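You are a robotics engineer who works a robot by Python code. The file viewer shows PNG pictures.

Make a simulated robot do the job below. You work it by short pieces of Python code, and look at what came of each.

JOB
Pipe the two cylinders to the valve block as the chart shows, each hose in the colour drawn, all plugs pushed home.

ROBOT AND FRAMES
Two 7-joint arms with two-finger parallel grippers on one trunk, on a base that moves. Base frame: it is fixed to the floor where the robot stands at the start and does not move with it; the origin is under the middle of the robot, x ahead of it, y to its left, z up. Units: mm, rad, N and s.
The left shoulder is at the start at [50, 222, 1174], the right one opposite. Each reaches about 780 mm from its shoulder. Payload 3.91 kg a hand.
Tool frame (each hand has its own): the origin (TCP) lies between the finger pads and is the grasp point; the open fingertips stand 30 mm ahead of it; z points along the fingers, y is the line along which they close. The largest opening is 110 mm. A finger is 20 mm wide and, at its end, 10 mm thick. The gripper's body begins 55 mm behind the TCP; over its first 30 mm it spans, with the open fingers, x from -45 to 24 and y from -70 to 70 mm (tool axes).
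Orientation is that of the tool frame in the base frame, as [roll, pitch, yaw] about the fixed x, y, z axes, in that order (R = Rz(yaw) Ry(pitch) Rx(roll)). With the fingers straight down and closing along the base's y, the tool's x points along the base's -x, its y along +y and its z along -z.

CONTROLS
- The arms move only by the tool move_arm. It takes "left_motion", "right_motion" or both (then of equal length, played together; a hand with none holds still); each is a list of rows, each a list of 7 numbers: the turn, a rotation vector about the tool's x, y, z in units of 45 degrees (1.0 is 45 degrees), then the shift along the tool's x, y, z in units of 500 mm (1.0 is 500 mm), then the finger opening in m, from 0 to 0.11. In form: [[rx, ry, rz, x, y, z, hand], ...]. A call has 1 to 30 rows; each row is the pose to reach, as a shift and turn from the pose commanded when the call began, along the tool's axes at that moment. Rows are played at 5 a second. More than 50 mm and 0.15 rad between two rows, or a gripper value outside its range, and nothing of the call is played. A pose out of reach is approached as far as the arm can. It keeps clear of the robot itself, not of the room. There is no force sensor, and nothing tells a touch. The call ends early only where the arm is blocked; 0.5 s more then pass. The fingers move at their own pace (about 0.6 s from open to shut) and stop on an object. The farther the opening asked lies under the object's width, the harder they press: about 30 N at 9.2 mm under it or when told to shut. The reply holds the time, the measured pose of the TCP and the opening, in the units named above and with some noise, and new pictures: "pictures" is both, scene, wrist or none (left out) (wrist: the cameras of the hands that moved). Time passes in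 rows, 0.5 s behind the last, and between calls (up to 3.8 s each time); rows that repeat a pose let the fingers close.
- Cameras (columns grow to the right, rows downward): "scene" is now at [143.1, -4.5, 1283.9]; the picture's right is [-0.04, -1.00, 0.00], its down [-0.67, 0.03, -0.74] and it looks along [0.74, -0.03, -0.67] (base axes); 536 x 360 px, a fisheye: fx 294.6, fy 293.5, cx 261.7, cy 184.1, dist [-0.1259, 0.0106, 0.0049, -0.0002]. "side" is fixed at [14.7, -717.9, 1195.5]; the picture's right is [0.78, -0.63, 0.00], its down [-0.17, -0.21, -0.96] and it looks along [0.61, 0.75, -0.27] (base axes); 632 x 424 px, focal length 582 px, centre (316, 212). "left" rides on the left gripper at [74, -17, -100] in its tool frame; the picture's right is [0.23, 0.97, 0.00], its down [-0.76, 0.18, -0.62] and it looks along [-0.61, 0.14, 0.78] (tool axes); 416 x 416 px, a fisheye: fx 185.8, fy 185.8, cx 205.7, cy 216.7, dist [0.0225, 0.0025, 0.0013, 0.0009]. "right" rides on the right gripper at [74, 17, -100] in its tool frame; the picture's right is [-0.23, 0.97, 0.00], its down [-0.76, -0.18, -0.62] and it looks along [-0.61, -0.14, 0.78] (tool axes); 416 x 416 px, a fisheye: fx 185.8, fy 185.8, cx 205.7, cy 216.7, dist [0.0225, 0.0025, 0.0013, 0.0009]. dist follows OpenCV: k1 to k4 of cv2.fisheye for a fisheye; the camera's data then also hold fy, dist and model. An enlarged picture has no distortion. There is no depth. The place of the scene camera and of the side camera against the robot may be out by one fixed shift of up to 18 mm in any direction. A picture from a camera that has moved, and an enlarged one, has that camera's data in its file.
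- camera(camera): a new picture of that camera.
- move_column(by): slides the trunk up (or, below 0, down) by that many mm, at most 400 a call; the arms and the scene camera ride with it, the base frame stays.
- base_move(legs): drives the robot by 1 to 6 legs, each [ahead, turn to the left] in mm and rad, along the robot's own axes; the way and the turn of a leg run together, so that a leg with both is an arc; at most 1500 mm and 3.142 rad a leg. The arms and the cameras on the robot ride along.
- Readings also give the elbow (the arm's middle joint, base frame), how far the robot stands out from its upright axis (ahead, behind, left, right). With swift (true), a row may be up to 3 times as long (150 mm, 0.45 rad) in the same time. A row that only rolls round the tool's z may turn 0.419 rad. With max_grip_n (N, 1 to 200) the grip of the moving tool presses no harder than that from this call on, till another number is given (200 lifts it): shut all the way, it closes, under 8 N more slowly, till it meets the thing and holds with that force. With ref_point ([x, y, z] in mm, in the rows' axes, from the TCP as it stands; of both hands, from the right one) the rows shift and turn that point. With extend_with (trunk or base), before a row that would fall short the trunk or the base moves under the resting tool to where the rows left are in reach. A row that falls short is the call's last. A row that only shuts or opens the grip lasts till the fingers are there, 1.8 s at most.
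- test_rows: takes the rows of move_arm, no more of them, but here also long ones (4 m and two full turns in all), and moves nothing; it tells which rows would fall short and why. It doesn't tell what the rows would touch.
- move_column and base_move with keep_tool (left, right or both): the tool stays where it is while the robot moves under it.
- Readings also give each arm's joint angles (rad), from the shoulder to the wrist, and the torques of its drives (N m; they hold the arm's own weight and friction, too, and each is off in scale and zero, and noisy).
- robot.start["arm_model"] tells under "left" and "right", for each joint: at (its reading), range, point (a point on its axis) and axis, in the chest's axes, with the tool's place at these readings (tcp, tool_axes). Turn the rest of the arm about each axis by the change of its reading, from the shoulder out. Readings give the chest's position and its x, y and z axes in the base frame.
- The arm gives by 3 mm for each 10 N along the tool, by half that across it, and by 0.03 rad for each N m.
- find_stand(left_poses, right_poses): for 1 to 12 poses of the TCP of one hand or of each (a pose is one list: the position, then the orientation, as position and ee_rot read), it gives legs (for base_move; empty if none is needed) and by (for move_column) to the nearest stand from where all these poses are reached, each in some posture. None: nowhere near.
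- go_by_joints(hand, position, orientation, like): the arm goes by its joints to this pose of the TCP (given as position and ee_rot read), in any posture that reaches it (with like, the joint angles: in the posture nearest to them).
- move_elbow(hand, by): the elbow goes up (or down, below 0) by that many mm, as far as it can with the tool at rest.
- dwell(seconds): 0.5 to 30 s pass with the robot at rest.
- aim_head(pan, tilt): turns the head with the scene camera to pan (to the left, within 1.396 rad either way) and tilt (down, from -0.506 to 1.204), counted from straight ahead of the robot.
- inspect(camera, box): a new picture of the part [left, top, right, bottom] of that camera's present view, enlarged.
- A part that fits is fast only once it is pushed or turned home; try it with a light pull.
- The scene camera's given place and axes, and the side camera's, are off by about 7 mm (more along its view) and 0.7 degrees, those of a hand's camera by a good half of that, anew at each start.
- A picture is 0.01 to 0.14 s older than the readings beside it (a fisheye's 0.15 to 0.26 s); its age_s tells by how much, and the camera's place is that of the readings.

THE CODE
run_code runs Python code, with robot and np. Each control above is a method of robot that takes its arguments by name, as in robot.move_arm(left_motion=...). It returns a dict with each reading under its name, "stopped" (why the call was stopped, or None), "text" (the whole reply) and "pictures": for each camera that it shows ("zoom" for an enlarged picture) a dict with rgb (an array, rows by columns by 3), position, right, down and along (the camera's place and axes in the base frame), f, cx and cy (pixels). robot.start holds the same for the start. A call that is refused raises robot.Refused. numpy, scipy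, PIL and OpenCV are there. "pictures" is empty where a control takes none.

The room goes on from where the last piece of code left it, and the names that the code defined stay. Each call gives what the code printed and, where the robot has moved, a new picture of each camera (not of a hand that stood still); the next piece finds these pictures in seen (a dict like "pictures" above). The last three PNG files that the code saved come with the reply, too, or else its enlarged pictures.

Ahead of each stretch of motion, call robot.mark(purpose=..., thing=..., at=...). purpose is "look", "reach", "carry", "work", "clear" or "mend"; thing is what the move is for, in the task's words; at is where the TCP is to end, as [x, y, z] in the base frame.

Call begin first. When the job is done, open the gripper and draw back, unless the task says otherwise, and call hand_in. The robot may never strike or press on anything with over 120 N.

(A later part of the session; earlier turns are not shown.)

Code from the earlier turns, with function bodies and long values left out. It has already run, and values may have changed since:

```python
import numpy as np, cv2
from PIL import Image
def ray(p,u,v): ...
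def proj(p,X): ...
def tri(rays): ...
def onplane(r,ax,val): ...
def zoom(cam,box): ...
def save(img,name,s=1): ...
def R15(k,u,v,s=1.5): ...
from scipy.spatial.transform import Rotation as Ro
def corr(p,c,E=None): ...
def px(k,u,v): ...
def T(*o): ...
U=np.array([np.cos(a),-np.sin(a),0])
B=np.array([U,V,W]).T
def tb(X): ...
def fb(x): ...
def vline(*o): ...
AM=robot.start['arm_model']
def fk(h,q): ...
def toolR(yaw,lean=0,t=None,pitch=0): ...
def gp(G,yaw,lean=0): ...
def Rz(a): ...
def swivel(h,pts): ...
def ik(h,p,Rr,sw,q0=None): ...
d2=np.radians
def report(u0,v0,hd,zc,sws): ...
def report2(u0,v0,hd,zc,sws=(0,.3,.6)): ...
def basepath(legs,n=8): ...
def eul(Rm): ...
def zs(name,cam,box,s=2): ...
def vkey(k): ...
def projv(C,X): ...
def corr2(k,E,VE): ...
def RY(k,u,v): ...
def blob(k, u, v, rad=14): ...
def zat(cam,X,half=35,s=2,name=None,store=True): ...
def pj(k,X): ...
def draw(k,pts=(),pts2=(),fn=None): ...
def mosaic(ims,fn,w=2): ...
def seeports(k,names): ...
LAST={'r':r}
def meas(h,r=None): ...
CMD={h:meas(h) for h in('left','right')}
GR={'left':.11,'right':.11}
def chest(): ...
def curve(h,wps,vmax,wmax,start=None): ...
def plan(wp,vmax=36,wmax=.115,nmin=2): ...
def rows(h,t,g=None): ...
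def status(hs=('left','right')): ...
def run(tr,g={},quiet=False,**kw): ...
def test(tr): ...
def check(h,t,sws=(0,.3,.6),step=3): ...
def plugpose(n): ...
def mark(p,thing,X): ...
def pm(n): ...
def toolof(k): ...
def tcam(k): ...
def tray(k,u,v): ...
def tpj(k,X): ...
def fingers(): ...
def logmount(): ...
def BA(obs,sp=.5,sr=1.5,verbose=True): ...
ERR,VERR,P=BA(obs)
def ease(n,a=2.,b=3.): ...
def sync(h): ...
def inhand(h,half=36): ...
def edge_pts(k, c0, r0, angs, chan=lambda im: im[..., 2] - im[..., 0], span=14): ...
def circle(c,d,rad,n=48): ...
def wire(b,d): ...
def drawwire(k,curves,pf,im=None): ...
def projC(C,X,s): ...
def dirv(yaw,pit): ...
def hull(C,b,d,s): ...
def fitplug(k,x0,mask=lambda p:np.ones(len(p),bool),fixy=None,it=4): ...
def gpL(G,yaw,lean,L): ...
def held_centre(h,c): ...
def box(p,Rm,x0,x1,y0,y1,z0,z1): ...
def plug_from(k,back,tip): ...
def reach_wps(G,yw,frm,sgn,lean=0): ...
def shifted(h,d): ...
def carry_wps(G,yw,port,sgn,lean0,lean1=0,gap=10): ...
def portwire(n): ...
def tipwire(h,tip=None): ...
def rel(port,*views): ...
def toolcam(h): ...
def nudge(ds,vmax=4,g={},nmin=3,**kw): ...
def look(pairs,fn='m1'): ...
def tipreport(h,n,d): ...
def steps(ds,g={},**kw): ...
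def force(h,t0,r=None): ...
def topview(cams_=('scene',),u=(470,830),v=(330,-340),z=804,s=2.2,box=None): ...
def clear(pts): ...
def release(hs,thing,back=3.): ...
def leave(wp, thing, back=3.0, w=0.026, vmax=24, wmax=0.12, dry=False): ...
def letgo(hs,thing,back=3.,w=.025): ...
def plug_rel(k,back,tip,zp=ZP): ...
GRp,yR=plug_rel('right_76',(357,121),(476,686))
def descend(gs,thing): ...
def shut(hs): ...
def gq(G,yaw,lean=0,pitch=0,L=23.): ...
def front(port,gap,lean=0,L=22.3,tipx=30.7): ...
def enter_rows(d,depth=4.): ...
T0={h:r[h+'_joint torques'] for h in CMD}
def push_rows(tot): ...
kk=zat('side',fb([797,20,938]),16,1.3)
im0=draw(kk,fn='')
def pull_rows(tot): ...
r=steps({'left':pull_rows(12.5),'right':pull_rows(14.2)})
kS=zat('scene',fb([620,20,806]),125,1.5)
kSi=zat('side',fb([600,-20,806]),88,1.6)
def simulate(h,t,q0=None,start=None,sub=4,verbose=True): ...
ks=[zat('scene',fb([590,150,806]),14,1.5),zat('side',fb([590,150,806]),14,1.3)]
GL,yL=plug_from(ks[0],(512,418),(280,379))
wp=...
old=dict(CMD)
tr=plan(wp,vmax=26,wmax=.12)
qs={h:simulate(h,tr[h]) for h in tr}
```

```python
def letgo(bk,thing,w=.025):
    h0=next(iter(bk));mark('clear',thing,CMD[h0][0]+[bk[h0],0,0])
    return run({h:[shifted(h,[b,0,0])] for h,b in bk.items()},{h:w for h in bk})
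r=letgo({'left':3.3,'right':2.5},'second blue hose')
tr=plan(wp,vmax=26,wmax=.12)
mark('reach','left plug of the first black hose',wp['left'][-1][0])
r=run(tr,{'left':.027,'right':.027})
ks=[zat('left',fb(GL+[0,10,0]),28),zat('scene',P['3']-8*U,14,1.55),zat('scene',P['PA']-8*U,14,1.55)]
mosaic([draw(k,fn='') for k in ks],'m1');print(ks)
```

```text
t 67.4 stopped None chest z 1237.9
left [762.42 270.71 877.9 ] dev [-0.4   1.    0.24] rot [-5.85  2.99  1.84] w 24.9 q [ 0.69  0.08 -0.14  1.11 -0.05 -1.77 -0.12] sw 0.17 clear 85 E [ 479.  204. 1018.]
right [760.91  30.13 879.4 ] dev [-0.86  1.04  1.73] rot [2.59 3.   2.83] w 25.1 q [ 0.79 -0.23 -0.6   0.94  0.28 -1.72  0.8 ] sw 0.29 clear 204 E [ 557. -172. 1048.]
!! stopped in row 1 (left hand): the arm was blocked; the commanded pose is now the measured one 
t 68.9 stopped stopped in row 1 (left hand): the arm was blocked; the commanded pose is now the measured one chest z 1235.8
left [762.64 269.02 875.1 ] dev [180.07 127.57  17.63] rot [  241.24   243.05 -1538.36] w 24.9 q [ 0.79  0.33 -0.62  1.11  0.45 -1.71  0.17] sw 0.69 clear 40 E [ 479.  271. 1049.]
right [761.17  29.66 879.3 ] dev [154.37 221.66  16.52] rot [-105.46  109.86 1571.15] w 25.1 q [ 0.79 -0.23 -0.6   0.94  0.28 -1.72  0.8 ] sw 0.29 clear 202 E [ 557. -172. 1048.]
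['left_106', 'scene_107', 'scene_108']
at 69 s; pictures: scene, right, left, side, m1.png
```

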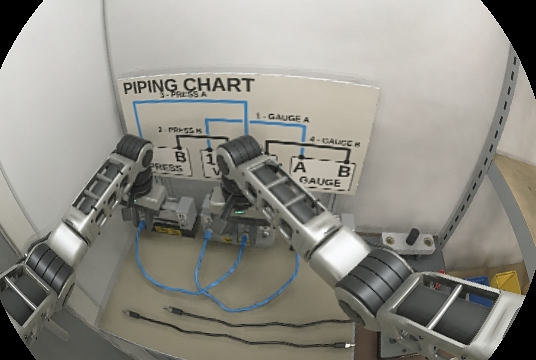

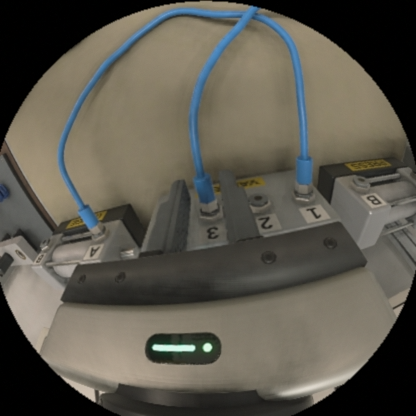

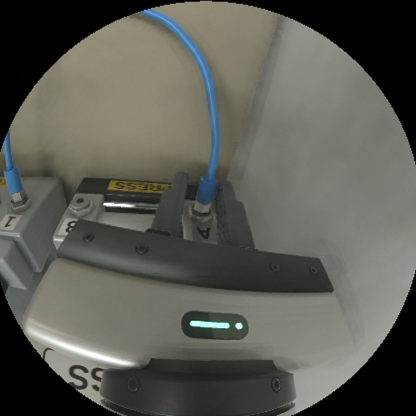

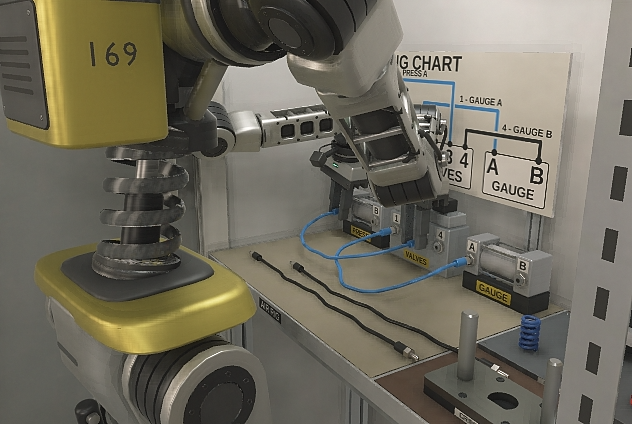

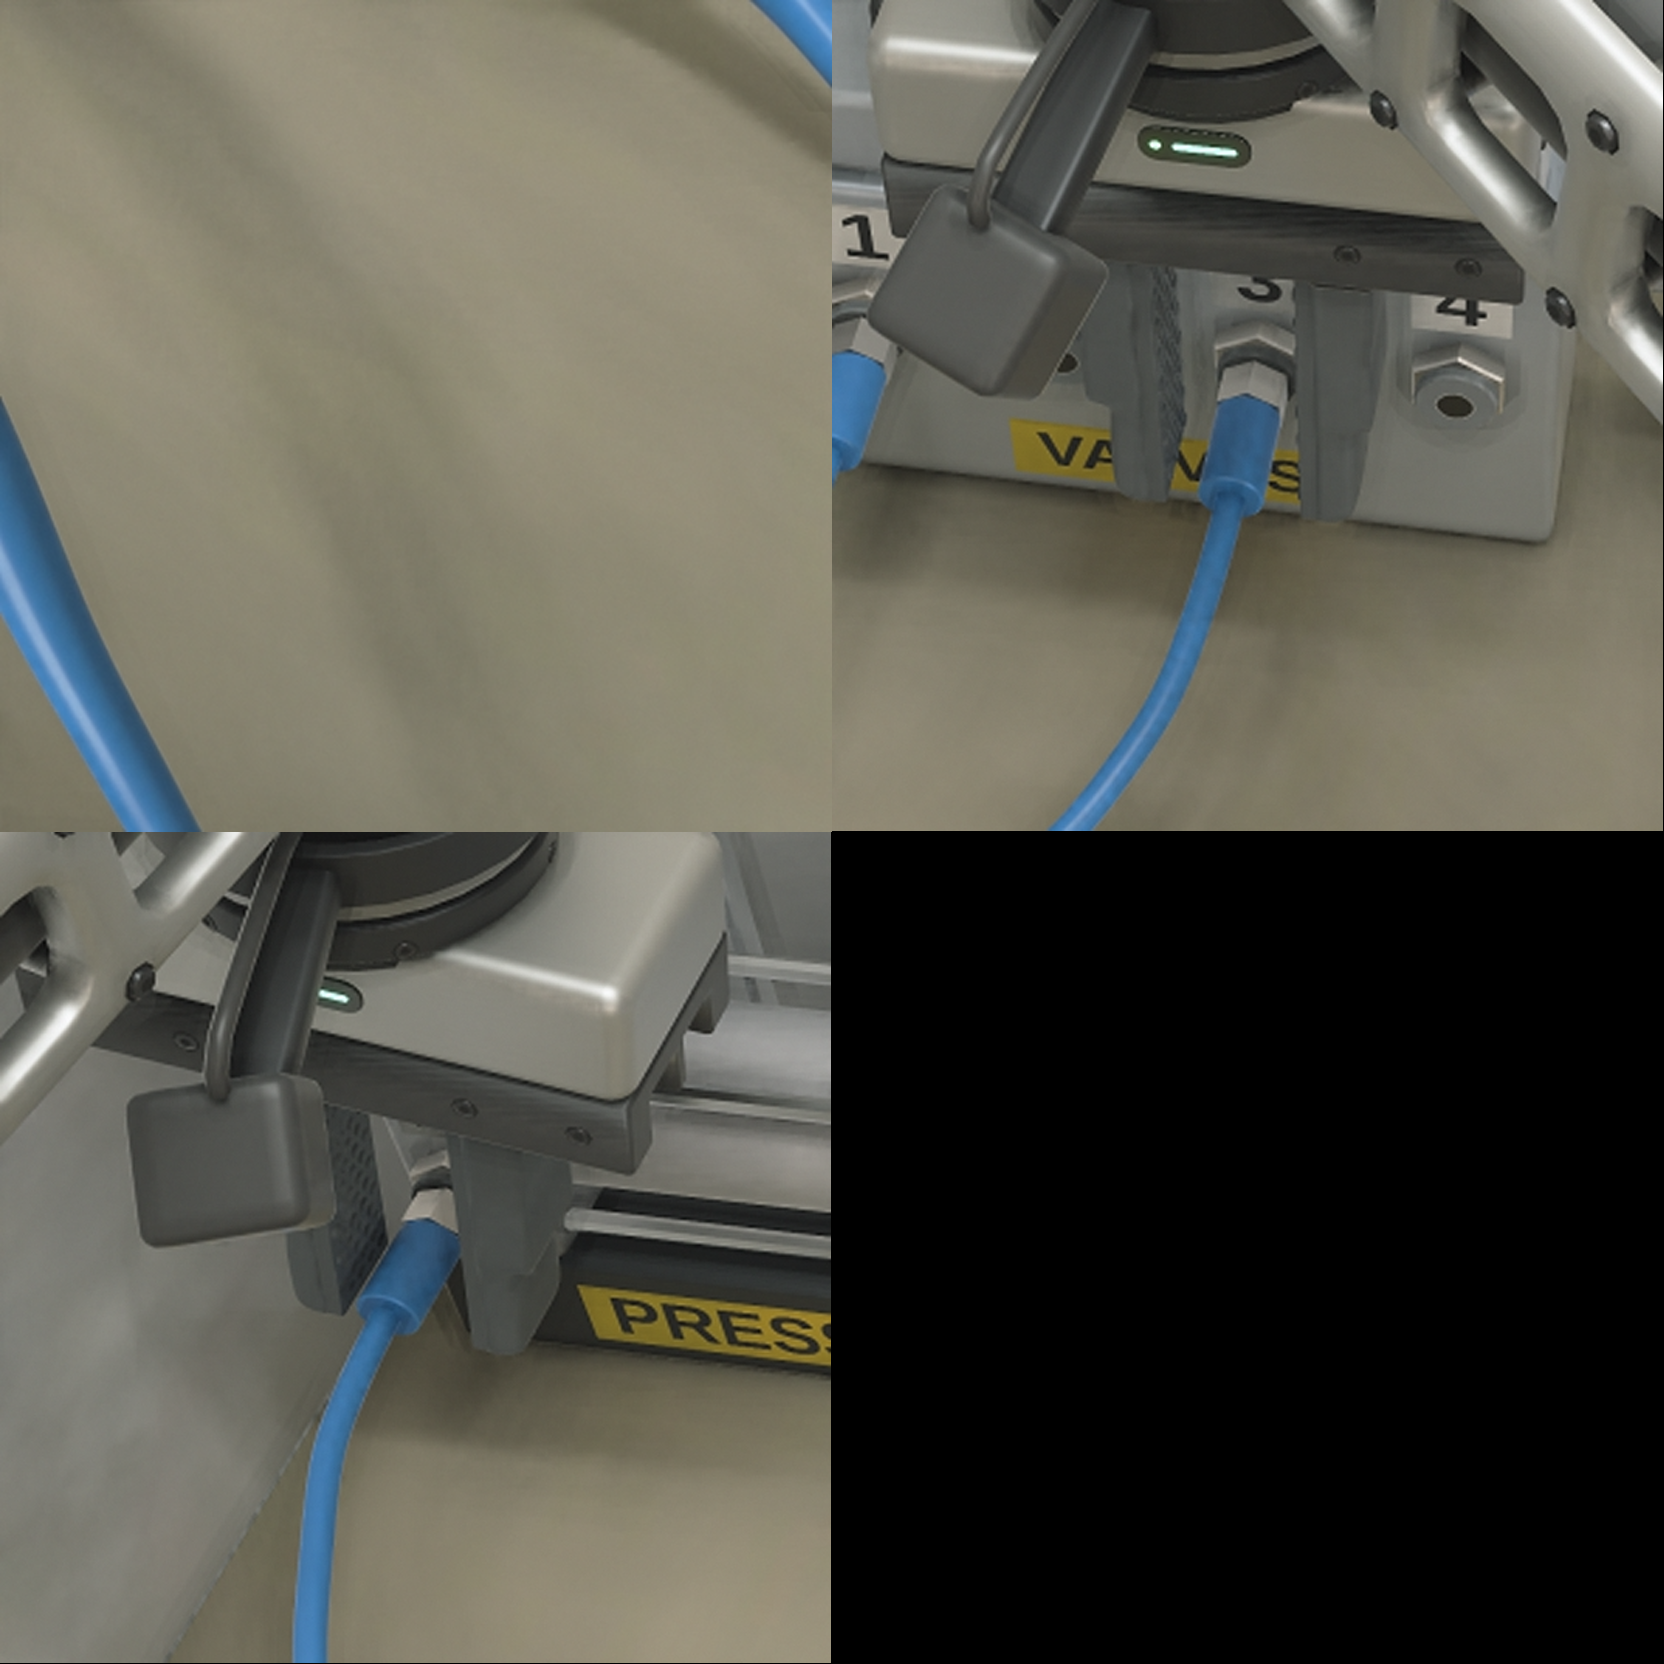

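```python
print(r['text'])
k1=zat('side',np.array(r['left_elbow']),45,1.3);k2=zat('scene',np.array(r['left_elbow']),70,1.5)
p=robot.camera(camera='scene')['pictures']['scene']
mosaic([draw(k1,fn=''),cv2.resize(p['rgb'][120:360,0:240],None,fx=3.4,fy=3.4,interpolation=cv2.INTER_CUBIC)],'m1')
```

```text
time: 68.9
left_position: [790.3, 171.5, 875.1]
left_ee_rot: [2.937, -0.003, 3.02]
left_grip_width: 24.9
left_joint angles: [0.789, 0.332, -0.623, 1.115, 0.447, -1.714, 0.166]
left_joint torques: [12.32, 1.36, 3.21, 5.0, -0.36, 0.35, 0.0]
left_elbow: [508.7, 208.9, 1049.0]
right_position: [758.9, -65.8, 879.3]
right_ee_rot: [3.139, -0.003, 3.019]
right_grip_width: 25.1
right_joint angles: [0.791, -0.232, -0.6, 0.941, 0.278, -1.719, 0.796]
right_joint torques: [12.85, -5.18, 1.28, 5.03, 0.04, -0.05, 0.02]
right_elbow: [530.6, -240.7, 1048.0]
left joints allow a turn about the tool's z of: [3.316, -3.491]
right joints allow a turn about the tool's z of: [1.222, -4.014]
trunk travel left (down, up): [-478.0, 5.0]
robot x, y, heading: [259.7, -113.3, 0.049]
stands out: [589.0, 293.0, 379.0, 293.0]
chest position: [259.8, -111.9, 1235.8]
chest axes: [[0.9989, 0.0469, 0.0001], [-0.0469, 0.9989, 0.0004], [-0.0001, -0.0004, 1.0]]
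head pan, tilt: [-0.044, 0.731]
stopped in row 1 (left hand): the arm was blocked; the commanded pose is now the measured one
at 69 s; pictures: m1.png
```

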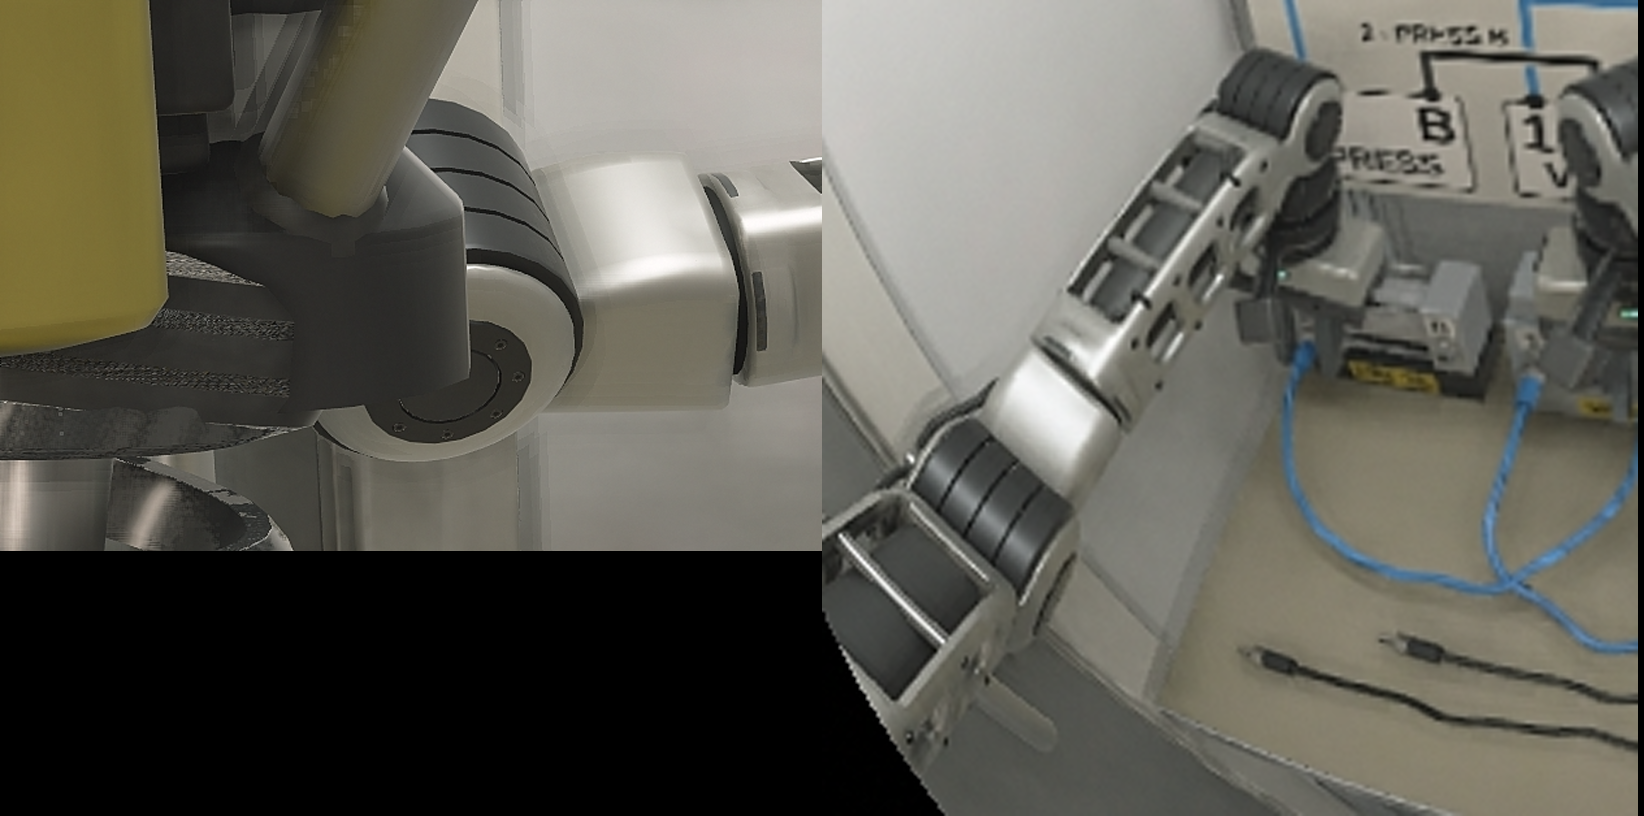

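```python
def resync(h):
    p1,R1=meas(h);p2,R2=toolcam(h);CMD[h]=((p1+p2)/2,Ro.from_matrix([R1,R2]).mean().as_matrix());GR[h]=LAST['r'][h+'_grip_width']/1000
for h in CMD: resync(h)
mark('mend','left elbow off the door frame',CMD['left'][0])
r=robot.move_elbow(hand='left',by=-36);LAST['r']=r;print(r['text'].split('time:')[0]);status()
wp={'left':[shifted('left',[-4,-3,16]),gq([735,256,886],6,6,-6)],'right':[shifted('right',[-4,0,16]),gq([735,12,888],-3,2,-7),gq([700,-62,886],-12,5,-11)]}
tr=plan(wp,vmax=22,wmax=.12);qs={h:simulate(h,tr[h]) for h in tr};test(tr)
def jointpath(h,q0,tgt,sw):
    c,Rc=chest();q1,e,m=ik(h,Rc.T@(tgt[0]-c),Rc.T@tgt[1],sw,np.array(q0));print('target q',q1,'err',round(e,2),'margin',round(m,2))
    for s in np.linspace(0,1,8):
        p,Rm,pts,_=fk(h,q0+(q1-q0)*s);print('  tip',(Rc@(p+30*Rm[:,2])+c).round(),'elbow',(Rc@pts[3]+c).round(),'in chest axes',pts[3].round(),'clear',round(clear(pts@Rc.T+c)))
    return q1
hovL=gq(GL+[-3,0,34],np.degrees(yL),-7,0)
q1=jointpath('left',qs['left'],hovL,0.03)
```

```text
t 69.9 stopped None chest z 1235.8
left [763.01 266.85 875.6 ] dev [ 0.17 -1.67  0.51] rot [-2.7   1.11 -2.48] w 24.9 q [ 0.71  0.17 -0.31  1.11  0.13 -1.77 -0.01] sw 0.35 clear 69 E [ 475.  229. 1024.]
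right [761.05  29.84 879.1 ] dev [-0.75 -0.3   0.48] rot [-0.53 -0.67  1.32] w 25.1 q [ 0.79 -0.23 -0.6   0.94  0.28 -1.72  0.8 ] sw 0.29 clear 202 E [ 557. -172. 1048.]
left sw/margin/clear: 0.35/0.23/68 0.35/0.18/67 0.33/0.14/63 0.29/0.12/56 0.28/0.12/54 E [444. 231. 998.]
right sw/margin/clear: 0.28/0.17/202 0.28/0.16/202 0.27/0.12/202 0.27/0.09/202 0.27/0.08/201 E [ 487. -268.  967.]
9 rows: every row is in reach
target q [-0.02  0.03 -0.21  2.08  0.02 -1.92  1.61] err 0.0 margin 0.08
  tip [736. 257. 879.] elbow [444. 231. 998.] in chest axes [ 223.  276. -237.] clear 54
  tip [717. 238. 866.] elbow [425. 221. 984.] in chest axes [ 203.  269. -252.] clear 57
  tip [698. 219. 854.] elbow [406. 211. 971.] in chest axes [ 181.  262. -265.] clear 67
  tip [677. 201. 845.] elbow [385. 200. 960.] in chest axes [ 159.  255. -276.] clear 78
  tip [655. 184. 839.] elbow [363. 189. 951.] in chest axes [ 136.  248. -285.] clear 91
  tip [632. 169. 835.] elbow [341. 178. 945.] in chest axes [ 112.  241. -291.] clear 104
  tip [609. 154. 833.] elbow [318. 167. 940.] in chest axes [  87.  234. -296.] clear 116
  tip [586. 141. 834.] elbow [294. 156. 938.] in chest axes [  62.  227. -298.] clear 127
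at 70 s; pictures: scene, side
```

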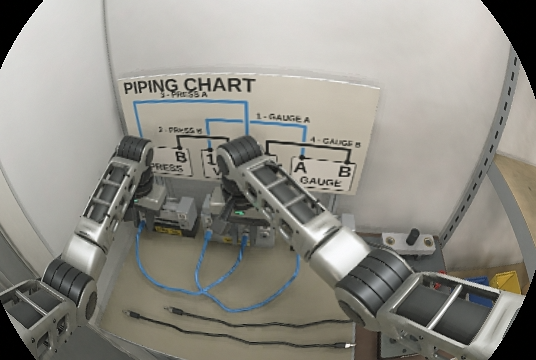

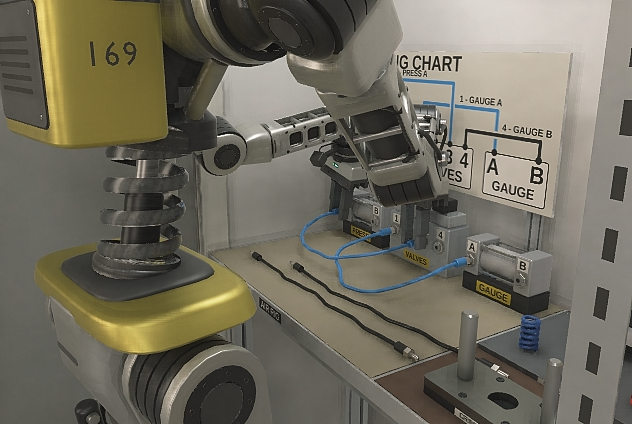

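```python
r=robot.move_elbow(hand='left',by=-14);LAST['r']=r;print(r['text'].split('time:')[0]);status()
wp={'left':[shifted('left',[-4,-2,16]),gq([740,250,888],8,6,-6)],'right':[shifted('right',[-4,0,16]),gq([735,12,888],-3,2,-7),gq([700,-62,886],-12,5,-11)]}
tr=plan(wp,vmax=22,wmax=.12);qs={h:simulate(h,tr[h]) for h in tr};test(tr)
hovL=gq(GL+[-3,0,40],np.degrees(yL),-9,0)
q1=jointpath('left',qs['left'],hovL,0.03)
```

```text
t 70.4 stopped None chest z 1235.9
left [763.1  266.96 875.8 ] dev [ 0.26 -1.56  0.71] rot [-0.7   1.12 -2.49] w 24.9 q [ 0.71  0.17 -0.31  1.11  0.13 -1.77 -0.01] sw 0.35 clear 69 E [ 475.  229. 1024.]
right [761.02  30.04 879.3 ] dev [-0.78 -0.1   0.68] rot [-0.53 -0.67  1.32] w 25.1 q [ 0.79 -0.23 -0.6   0.94  0.28 -1.72  0.8 ] sw 0.29 clear 202 E [ 557. -172. 1048.]
left sw/margin/clear: 0.35/0.23/68 0.35/0.18/66 0.33/0.13/64 0.28/0.11/61 0.27/0.11/61 E [ 450.  226. 1001.]
right sw/margin/clear: 0.28/0.17/202 0.28/0.16/202 0.27/0.12/202 0.27/0.09/202 0.27/0.08/201 E [ 487. -267.  967.]
9 rows: every row is in reach
target q [-0.04  0.03 -0.21  2.11  0.02 -1.91  1.61] err 0.0 margin 0.1
  tip [741. 251. 881.] elbow [ 450.  226. 1001.] in chest axes [ 227.  270. -235.] clear 61
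  tip [722. 232. 868.] elbow [430. 217. 985.] in chest axes [ 206.  264. -251.] clear 62
  tip [702. 215. 856.] elbow [409. 207. 972.] in chest axes [ 184.  258. -264.] clear 70
  tip [680. 198. 848.] elbow [386. 197. 960.] in chest axes [ 160.  252. -276.] clear 81
  tip [657. 181. 842.] elbow [363. 187. 951.] in chest axes [ 135.  246. -285.] clear 93
  tip [634. 167. 839.] elbow [339. 177. 944.] in chest axes [ 110.  240. -292.] clear 105
  tip [610. 153. 838.] elbow [314. 167. 940.] in chest axes [  84.  234. -296.] clear 117
  tip [586. 141. 840.] elbow [289. 156. 938.] in chest axes [  57.  228. -298.] clear 127
at 70 s; pictures: scene, side
```

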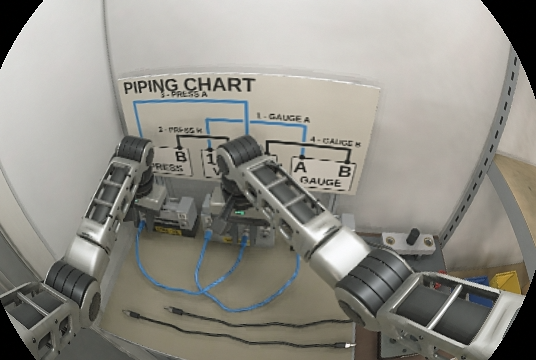

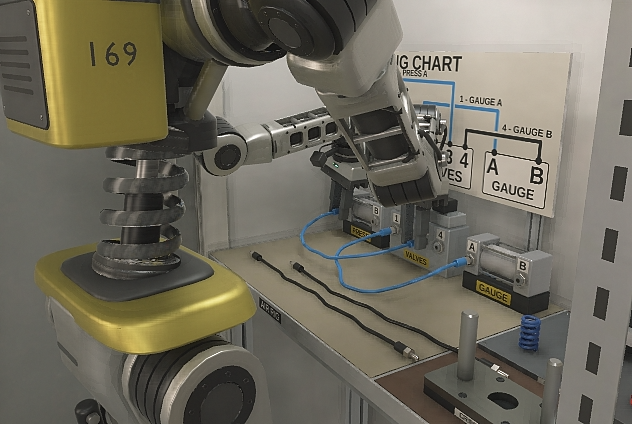

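```python
wp={'left':[shifted('left',[-3,-2,16]),gq([748,250,886],8,7,-4),gq([725,200,886],34,-1,-7)],'right':[shifted('right',[-4,0,16]),gq([735,8,888],-3,2,-7),gq([700,-62,886],-12,5,-11)]}
tr=plan(wp,vmax=22,wmax=.12);qs={h:simulate(h,tr[h]) for h in tr};test(tr);print(qs)
q1=jointpath('left',qs['left'],hovL,0.03)
print(min(np.linalg.norm((a_[0]+a_[1]@[74,-17,-100])-(b_[0]+b_[1]@o)) for a_,b_ in zip(tr['left'],tr['right']) for o in([74,17,-100],[24,58,-70])))
```

```text
left sw/margin/clear: 0.35/0.22/67 0.29/0.12/67 0.19/0.09/78 0.10/0.08/96 0.08/0.07/101 E [437. 179. 982.]
right sw/margin/clear: 0.28/0.17/202 0.28/0.16/202 0.27/0.12/202 0.27/0.09/202 0.27/0.08/201 E [ 487. -267.  967.]
9 rows: every row is in reach
{'left': array([ 0.49,  0.02, -0.13,  1.57,  0.03, -1.94,  0.54]), 'right': array([ 0.39,  0.04, -0.6 ,  1.81,  0.15, -1.92,  1.02])}
target q [-0.04  0.03 -0.21  2.11  0.02 -1.91  1.61] err 0.0 margin 0.1
  tip [726. 200. 879.] elbow [437. 179. 982.] in chest axes [ 207.  225. -254.] clear 101
  tip [708. 193. 868.] elbow [417. 176. 971.] in chest axes [ 187.  225. -265.] clear 101
  tip [689. 185. 859.] elbow [397. 173. 961.] in chest axes [ 167.  226. -274.] clear 104
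  tip [669. 177. 852.] elbow [377. 170. 953.] in chest axes [ 146.  226. -282.] clear 108
  tip [649. 168. 846.] elbow [355. 167. 947.] in chest axes [ 124.  227. -289.] clear 112
  tip [628. 159. 842.] elbow [333. 163. 942.] in chest axes [ 102.  227. -294.] clear 116
  tip [607. 150. 840.] elbow [311. 160. 939.] in chest axes [  80.  228. -297.] clear 122
  tip [586. 141. 840.] elbow [289. 156. 938.] in chest axes [  57.  228. -298.] clear 127
140.45051230879585
at 70 s; pictures: scene, side
```

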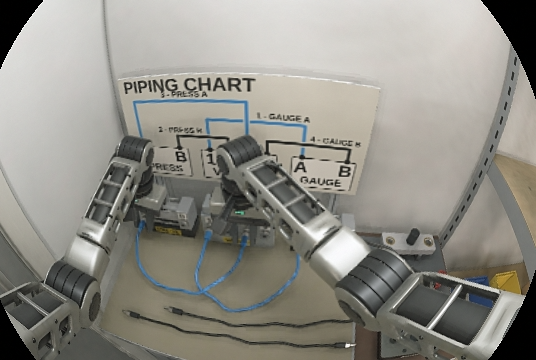

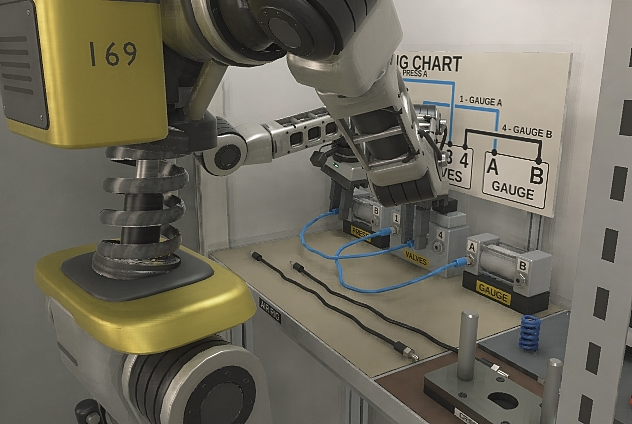

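```python
wp={'left':[shifted('left',[-3,-2,16]),gq([748,250,884],8,7,-6),gq([725,200,884],34,-2,-11)],'right':[shifted('right',[-4,0,16]),gq([735,8,886],-3,2,-8),gq([700,-62,886],-12,5,-14)]}
tr=plan(wp,vmax=22,wmax=.12);qs={h:simulate(h,tr[h]) for h in tr}
mark('clear','second blue hose',wp['left'][-1][0])
r=run(tr,{'left':.028,'right':.028})
```

```text
left sw/margin/clear: 0.35/0.22/67 0.29/0.14/64 0.19/0.14/74 0.11/0.13/94 0.08/0.13/100 E [424. 178. 975.]
right sw/margin/clear: 0.28/0.17/202 0.28/0.17/202 0.28/0.14/202 0.28/0.11/201 0.29/0.11/200 E [ 483. -272.  965.]
t 72.7 stopped None chest z 1235.9
left [720.78 197.32 908.5 ] dev [-0.14 -0.89  1.94] rot [ 1.    7.88 -4.39] w 28.3 q [ 0.44  0.02 -0.14  1.63  0.01 -1.89  0.54] sw 0.08 clear 100 E [424. 178. 976.]
right [692.91 -62.91 908.4 ] dev [-1.25 -0.1   0.17] rot [-0.36  1.45  0.11] w 27.8 q [ 0.37  0.05 -0.63  1.83  0.11 -1.9   1.03] sw 0.28 clear 200 E [ 479. -272.  964.]
at 73 s; pictures: scene, right, left, side
```

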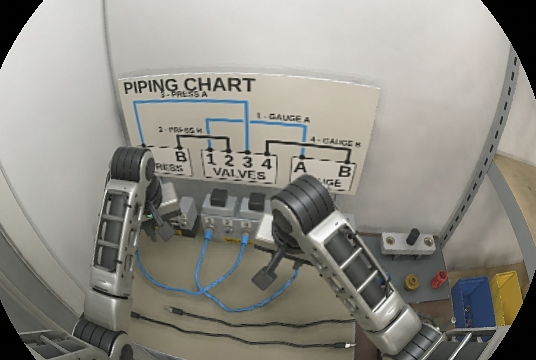

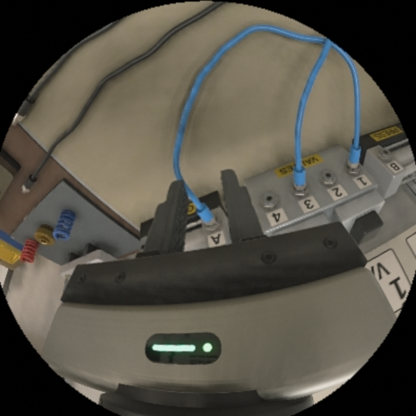

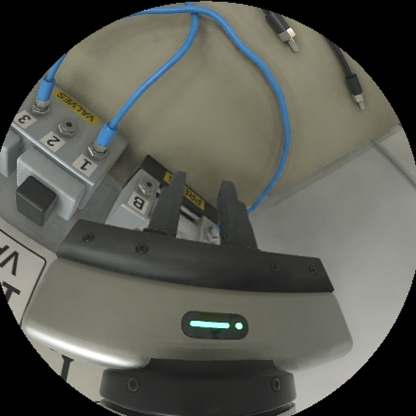

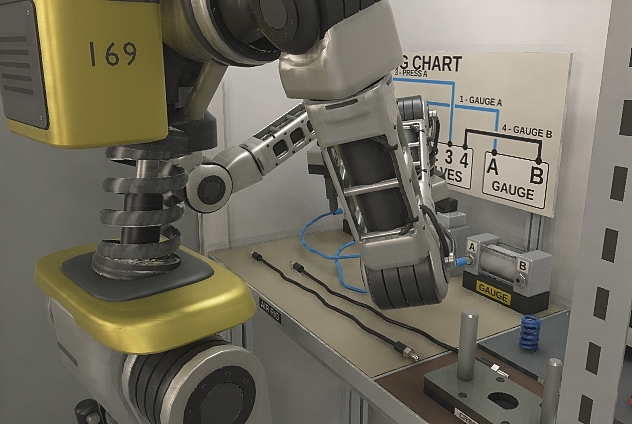

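```python
q0=np.array(r['left_joint angles'])
def sim_chain(h,q,start,wps_list,**kw):
    old=CMD[h];CMD[h]=start
    for wps in wps_list:
        t=plan({h:wps},**kw)[h];q=simulate(h,t,q,CMD[h]);CMD[h]=t[-1]
    CMD[h]=old;return q
yd=np.degrees(yL)
carry=[gq(GL+[1,0,14],yd,-3),gq([600,138,856],80,-10,-2),gq([645,140,880],55,-8,-8),gq([700,158,872],22,2,-7),gq([728,171,860],4,3,-2),front('PB',7,3)]
for sw in(0.03,-.1):
    c,Rc=chest();q1,e,m=ik('left',Rc.T@(hovL[0]-c),Rc.T@hovL[1],sw,q0)
    q=sim_chain('left',q1,hovL,[[gp(GL+[0,0,8],yL,0),gpL(GL,yL,0,22.)],carry,[gp([772,174,855.6],0,d2(3))]],vmax=22,wmax=.105);print(q)
```

```text
left sw/margin/clear: 0.03/0.07/127 0.03/0.06/127 0.03/0.09/127 E [311. 155. 939.]
left sw/margin/clear: 0.03/0.09/127 0.06/0.10/124 0.14/0.06/111 0.22/0.04/93 0.29/0.07/75 0.37/0.08/55 0.44/0.09/44 0.50/0.13/41 0.55/0.18/51 0.56/0.20/57 E [ 468.  241. 1020.]
left sw/margin/clear: 0.55/0.24/69 0.55/0.26/74 E [ 492.  228. 1039.]
[ 0.78  0.18 -0.59  1.12  0.48 -1.75  0.26]
left sw/margin/clear: -0.10/0.08/144 -0.10/0.06/145 -0.10/0.09/145 E [311. 126. 940.]
left sw/margin/clear: -0.10/0.09/145 -0.07/0.10/142 0.01/0.05/132 0.09/0.04/117 0.17/0.05/99 0.25/0.06/79 0.33/0.07/65 0.39/0.11/57 0.44/0.15/63 0.45/0.17/68 E [ 465.  226. 1012.]
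left sw/margin/clear: 0.45/0.21/78 0.45/0.24/82 E [ 491.  215. 1032.]
[ 0.76  0.13 -0.5   1.12  0.38 -1.77  0.2 ]
at 73 s; pictures: none, as the robot has not moved
```

```python
def byjoints(h,tgt,sw,purpose,thing,go=True):
    q1=jointpath(h,np.array(LAST['r'][h+'_joint angles']),tgt,sw)
    if not go: return
    mark(purpose,thing,tgt[0])
    r=robot.go_by_joints(hand=h,position=fb(tgt[0]).tolist(),orientation=eul(B@tgt[1]),like=q1.tolist());LAST['r']=r;CMD[h]=tgt
    print(r['text'].split('time:')[0]);status((h,));return r
r=byjoints('left',hovL,0.03,'reach','left plug of the first black hose')
k=zat('left',fb(GL+[0,10,0]),30);draw(k,[pj(k,fb(GL+np.array([np.cos(yL),np.sin(yL),0])*x)) for x in(-11,31)]);print(k)
```

```text
target q [-0.04  0.03 -0.21  2.11  0.02 -1.91  1.61] err 0.0 margin 0.1
  tip [726. 199. 878.] elbow [425. 178. 975.] in chest axes [ 195.  226. -261.] clear 100
  tip [708. 192. 868.] elbow [407. 175. 966.] in chest axes [ 176.  226. -270.] clear 102
  tip [689. 184. 860.] elbow [388. 172. 958.] in chest axes [ 157.  226. -278.] clear 105
  tip [669. 175. 853.] elbow [369. 169. 951.] in chest axes [ 138.  227. -285.] clear 109
  tip [649. 167. 847.] elbow [349. 166. 946.] in chest axes [ 118.  227. -290.] clear 113
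  tip [628. 158. 843.] elbow [329. 163. 942.] in chest axes [  98.  228. -294.] clear 117
  tip [607. 150. 841.] elbow [309. 160. 939.] in chest axes [  78.  228. -297.] clear 122
  tip [586. 141. 840.] elbow [289. 156. 938.] in chest axes [  57.  228. -298.] clear 127

t 74.5 stopped None chest z 1235.8
left [580.83 141.78 868.5 ] dev [-0.54  0.31 -0.82] rot [-0.03 -1.51 -2.18] w 28.3 q [-0.04  0.04 -0.23  2.11  0.03 -1.91  1.62] sw 0.04 clear 126 E [287. 162. 940.]
left_111
at 75 s; pictures: scene, left, side, left_111.png
```

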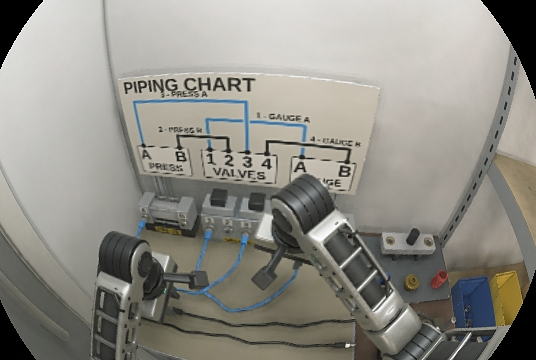

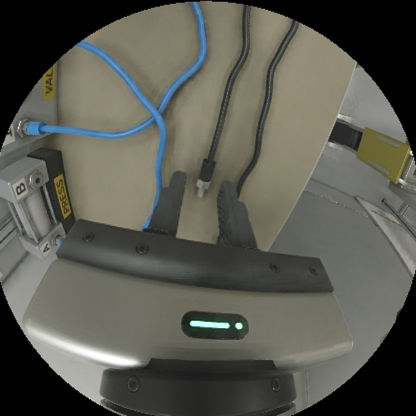

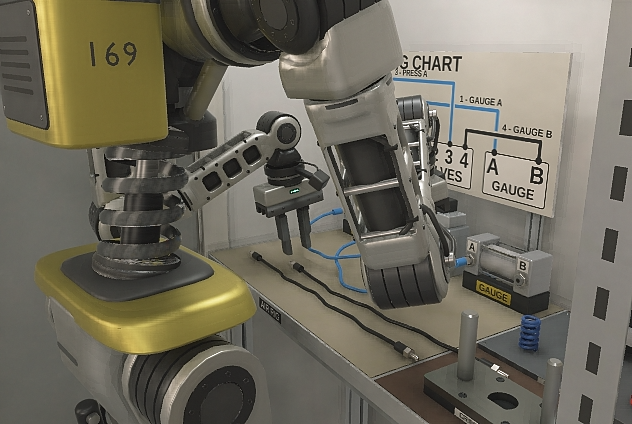

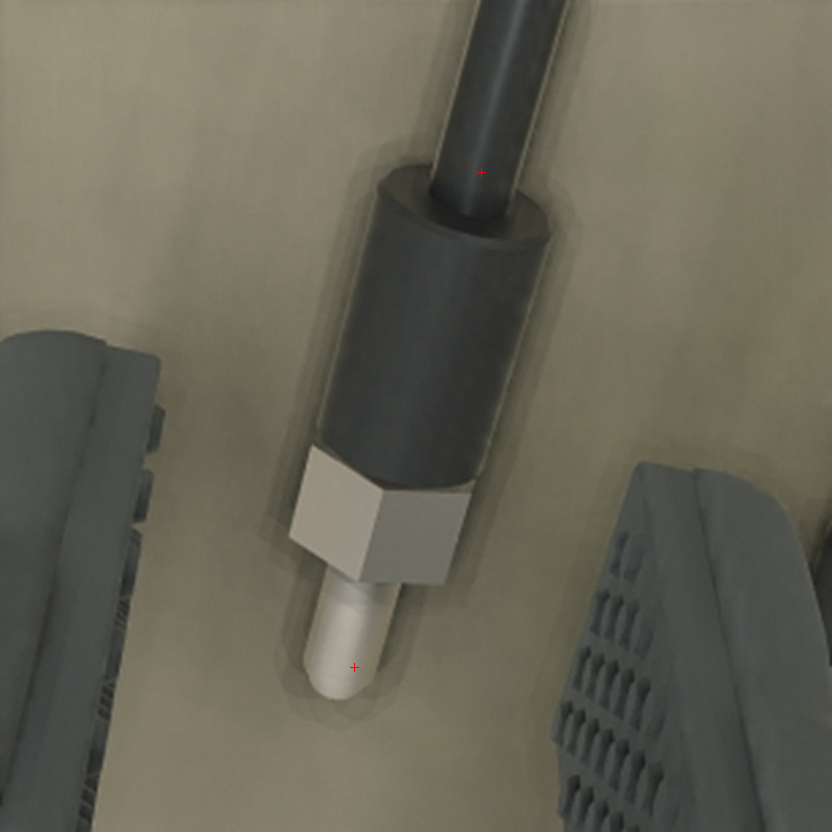

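```python
GL=GL+[.3,.8,0]
wp={'left':[gp(GL+[0,0,12],yL,d2(-4)),gpL(GL,yL,0,22.)]};tr=plan(wp,vmax=12,wmax=.06);simulate('left',tr['left'])
mark('reach','left plug of the first black hose',wp['left'][-1][0])
r=run(tr,{'left':.027})
k=inhand('left',42);draw(k,[],[tpj(k,[x,0,23.5]) for x in(-31,11)],'m1');
```

```text
left sw/margin/clear: 0.04/0.11/125 0.04/0.10/124 0.04/0.09/124 E [311. 159. 939.]
t 76.2 stopped None chest z 1235.8
left [588.68 141.05 829.7 ] dev [ 0.41 -1.16  1.1 ] rot [1.01 0.58 1.82] w 27.4 q [ 0.04  0.02 -0.22  1.89  0.03 -1.92  1.61] sw 0.04 clear 126 E [315. 157. 940.]
at 76 s; pictures: scene, left, side, m1.png
```

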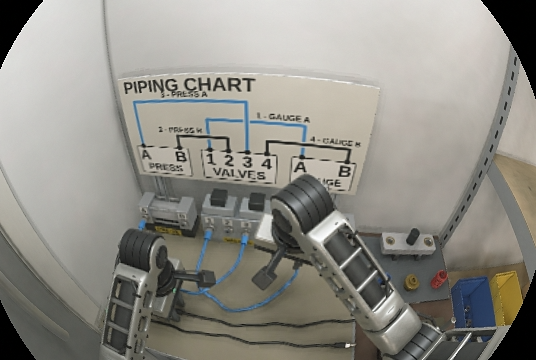

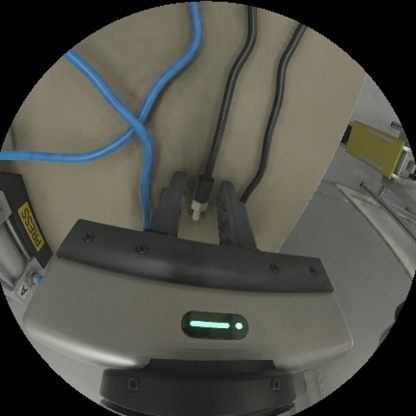

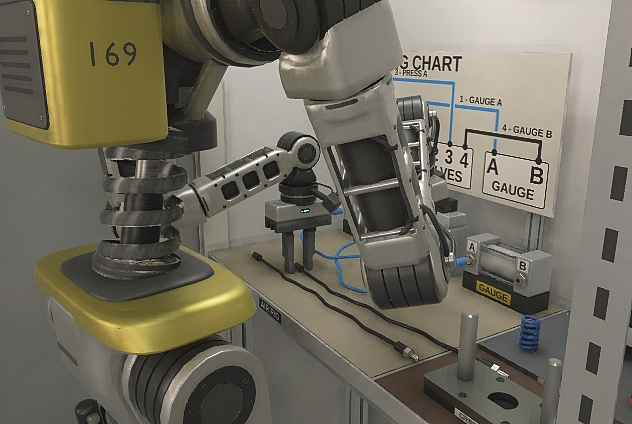

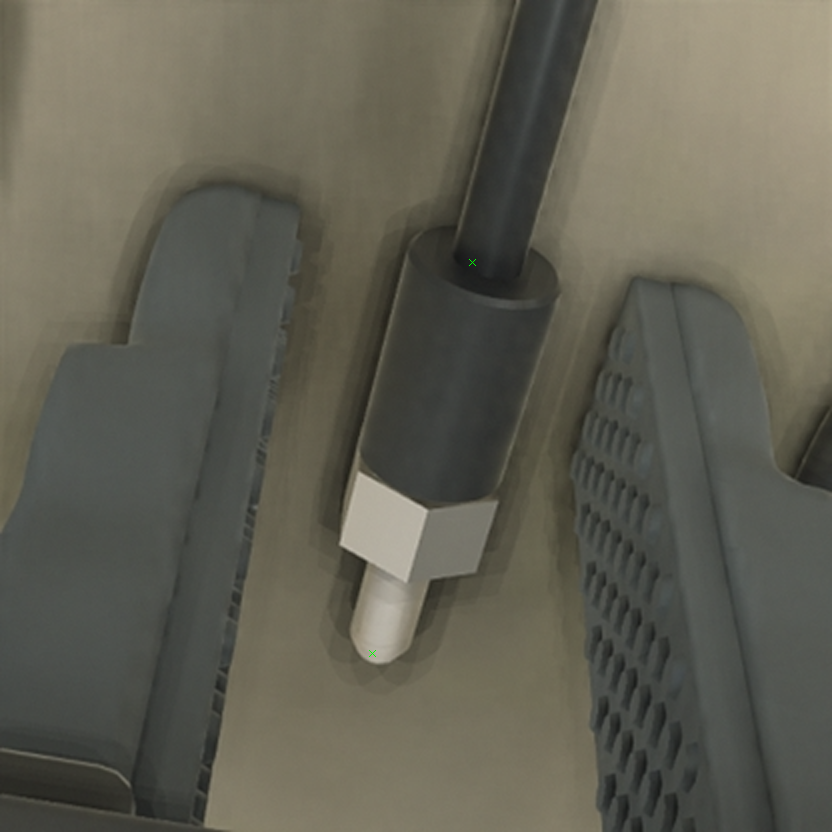

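```python
r=shut(['left'])
wp={'left':[gq(GL+[1,0,14],yd,-4),gq([598,146,866],86,-14,-2)]};tr=plan(wp,vmax=18,wmax=.1);simulate('left',tr['left'])
mark('carry','first black hose to PRESS B',wp['left'][-1][0])
r=run(tr)
preB=gq([726,173,864],0,0,-3);byjoints('left',preB,0.03,'','',go=False)
```

```text
t 76.8 stopped None chest z 1235.8
left [588.69 140.95 829.7 ] dev [ 0.42 -1.26  1.1 ] rot [1.01 0.58 1.82] w 12.8 q [ 0.04  0.02 -0.22  1.89  0.03 -1.92  1.61] sw 0.04 clear 126 E [315. 157. 940.]
left sw/margin/clear: 0.04/0.11/125 0.06/0.13/123 0.07/0.13/121 E [292. 167. 938.]
t 78.2 stopped None chest z 1234.5
left [592.16 146.23 888.8 ] dev [-0.24  0.62  0.5 ] rot [1.28 2.67 2.14] w 12.9 q [-0.02  0.07 -0.24  2.16  0.03 -1.89  1.59] sw 0.08 clear 120 E [292. 169. 936.]
target q [ 0.5  -0.04 -0.13  1.48  0.03 -1.92 -0.03] err 0.0 margin 0.09
  tip [600. 146. 858.] elbow [293. 170. 937.] in chest axes [  63.  240. -297.] clear 120
  tip [620. 153. 853.] elbow [316. 169. 939.] in chest axes [  85.  235. -296.] clear 116
  tip [640. 159. 849.] elbow [338. 169. 942.] in chest axes [ 107.  231. -293.] clear 113
  tip [659. 164. 848.] elbow [360. 168. 947.] in chest axes [ 128.  226. -288.] clear 111
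  tip [677. 168. 847.] elbow [381. 167. 953.] in chest axes [ 149.  222. -281.] clear 111
  tip [694. 171. 849.] elbow [402. 166. 961.] in chest axes [ 170.  217. -273.] clear 111
  tip [711. 173. 852.] elbow [423. 165. 971.] in chest axes [ 190.  213. -263.] clear 112
  tip [726. 173. 857.] elbow [442. 164. 982.] in chest axes [ 209.  209. -252.] clear 115
at 78 s; pictures: scene, left, side
```

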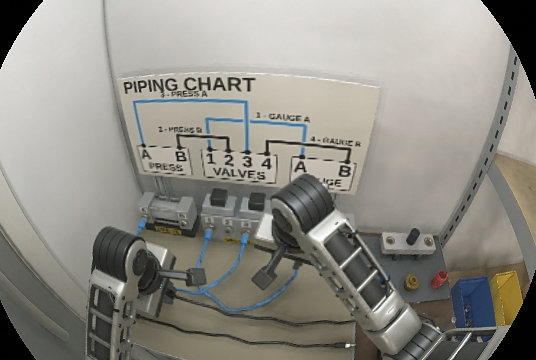

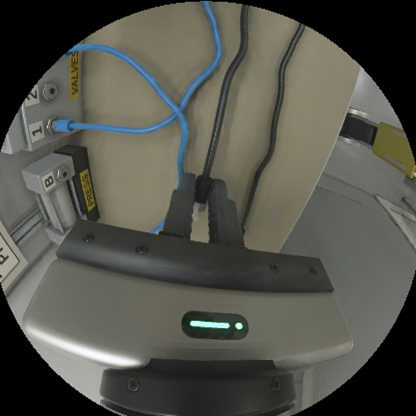

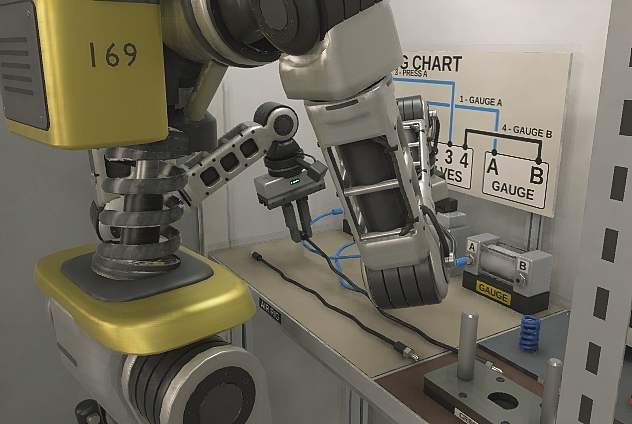

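```python
r=byjoints('left',preB,0.03,'carry','first black hose to PRESS B')
if r['left_grip_width']>12 and not r['stopped']:
    wp={'left':[front('PB',7,0)]};wp['left'][0][0][1]-=.8
    tr=plan(wp,vmax=6,wmax=.03);simulate('left',tr['left']);mark('carry','first black hose to PRESS B',wp['left'][0][0]);r=run(tr)
    ks=look([('left','PB'),('scene','PB'),('side','PB'),('right','PB')])
```

```text
target q [ 0.5  -0.04 -0.13  1.48  0.03 -1.92 -0.03] err 0.0 margin 0.09
  tip [600. 146. 858.] elbow [293. 170. 937.] in chest axes [  63.  240. -297.] clear 120
  tip [620. 153. 853.] elbow [316. 169. 939.] in chest axes [  85.  235. -296.] clear 116
  tip [640. 159. 849.] elbow [338. 169. 942.] in chest axes [ 107.  231. -293.] clear 113
  tip [659. 164. 848.] elbow [360. 168. 947.] in chest axes [ 128.  226. -288.] clear 111
  tip [677. 168. 847.] elbow [381. 167. 953.] in chest axes [ 149.  222. -281.] clear 111
  tip [694. 171. 849.] elbow [402. 166. 961.] in chest axes [ 170.  217. -273.] clear 111
  tip [711. 173. 852.] elbow [423. 165. 971.] in chest axes [ 190.  213. -263.] clear 112
  tip [726. 173. 857.] elbow [442. 164. 982.] in chest axes [ 209.  209. -252.] clear 115

t 80.5 stopped None chest z 1236.2
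left [724.65 173.01 886.5 ] dev [-0.15  0.01 -0.47] rot [-3.59 -6.64 -0.36] w 12.9 q [ 0.5  -0.03 -0.14  1.47  0.05 -1.91 -0.02] sw 0.04 clear 113 E [443. 166. 980.]
left sw/margin/clear: 0.04/0.10/114 0.05/0.12/114 0.05/0.12/115 E [461. 166. 998.]
t 81.8 stopped None chest z 1236.1
left [741.1  172.87 877.8 ] dev [-0.26  0.08 -0.12] rot [-2.59 -5.    0.83] w 12.9 q [ 0.57 -0.04 -0.14  1.31  0.05 -1.88 -0.02] sw 0.05 clear 114 E [463. 167. 994.]
left_113 PB [402.87 489.6 ]
scene_114 PB [429.03 387.14]
side_115 PB [456.04 268.41]
right_116 PB [302.85 514.91]
at 82 s; pictures: scene, left, side, m1.png
```

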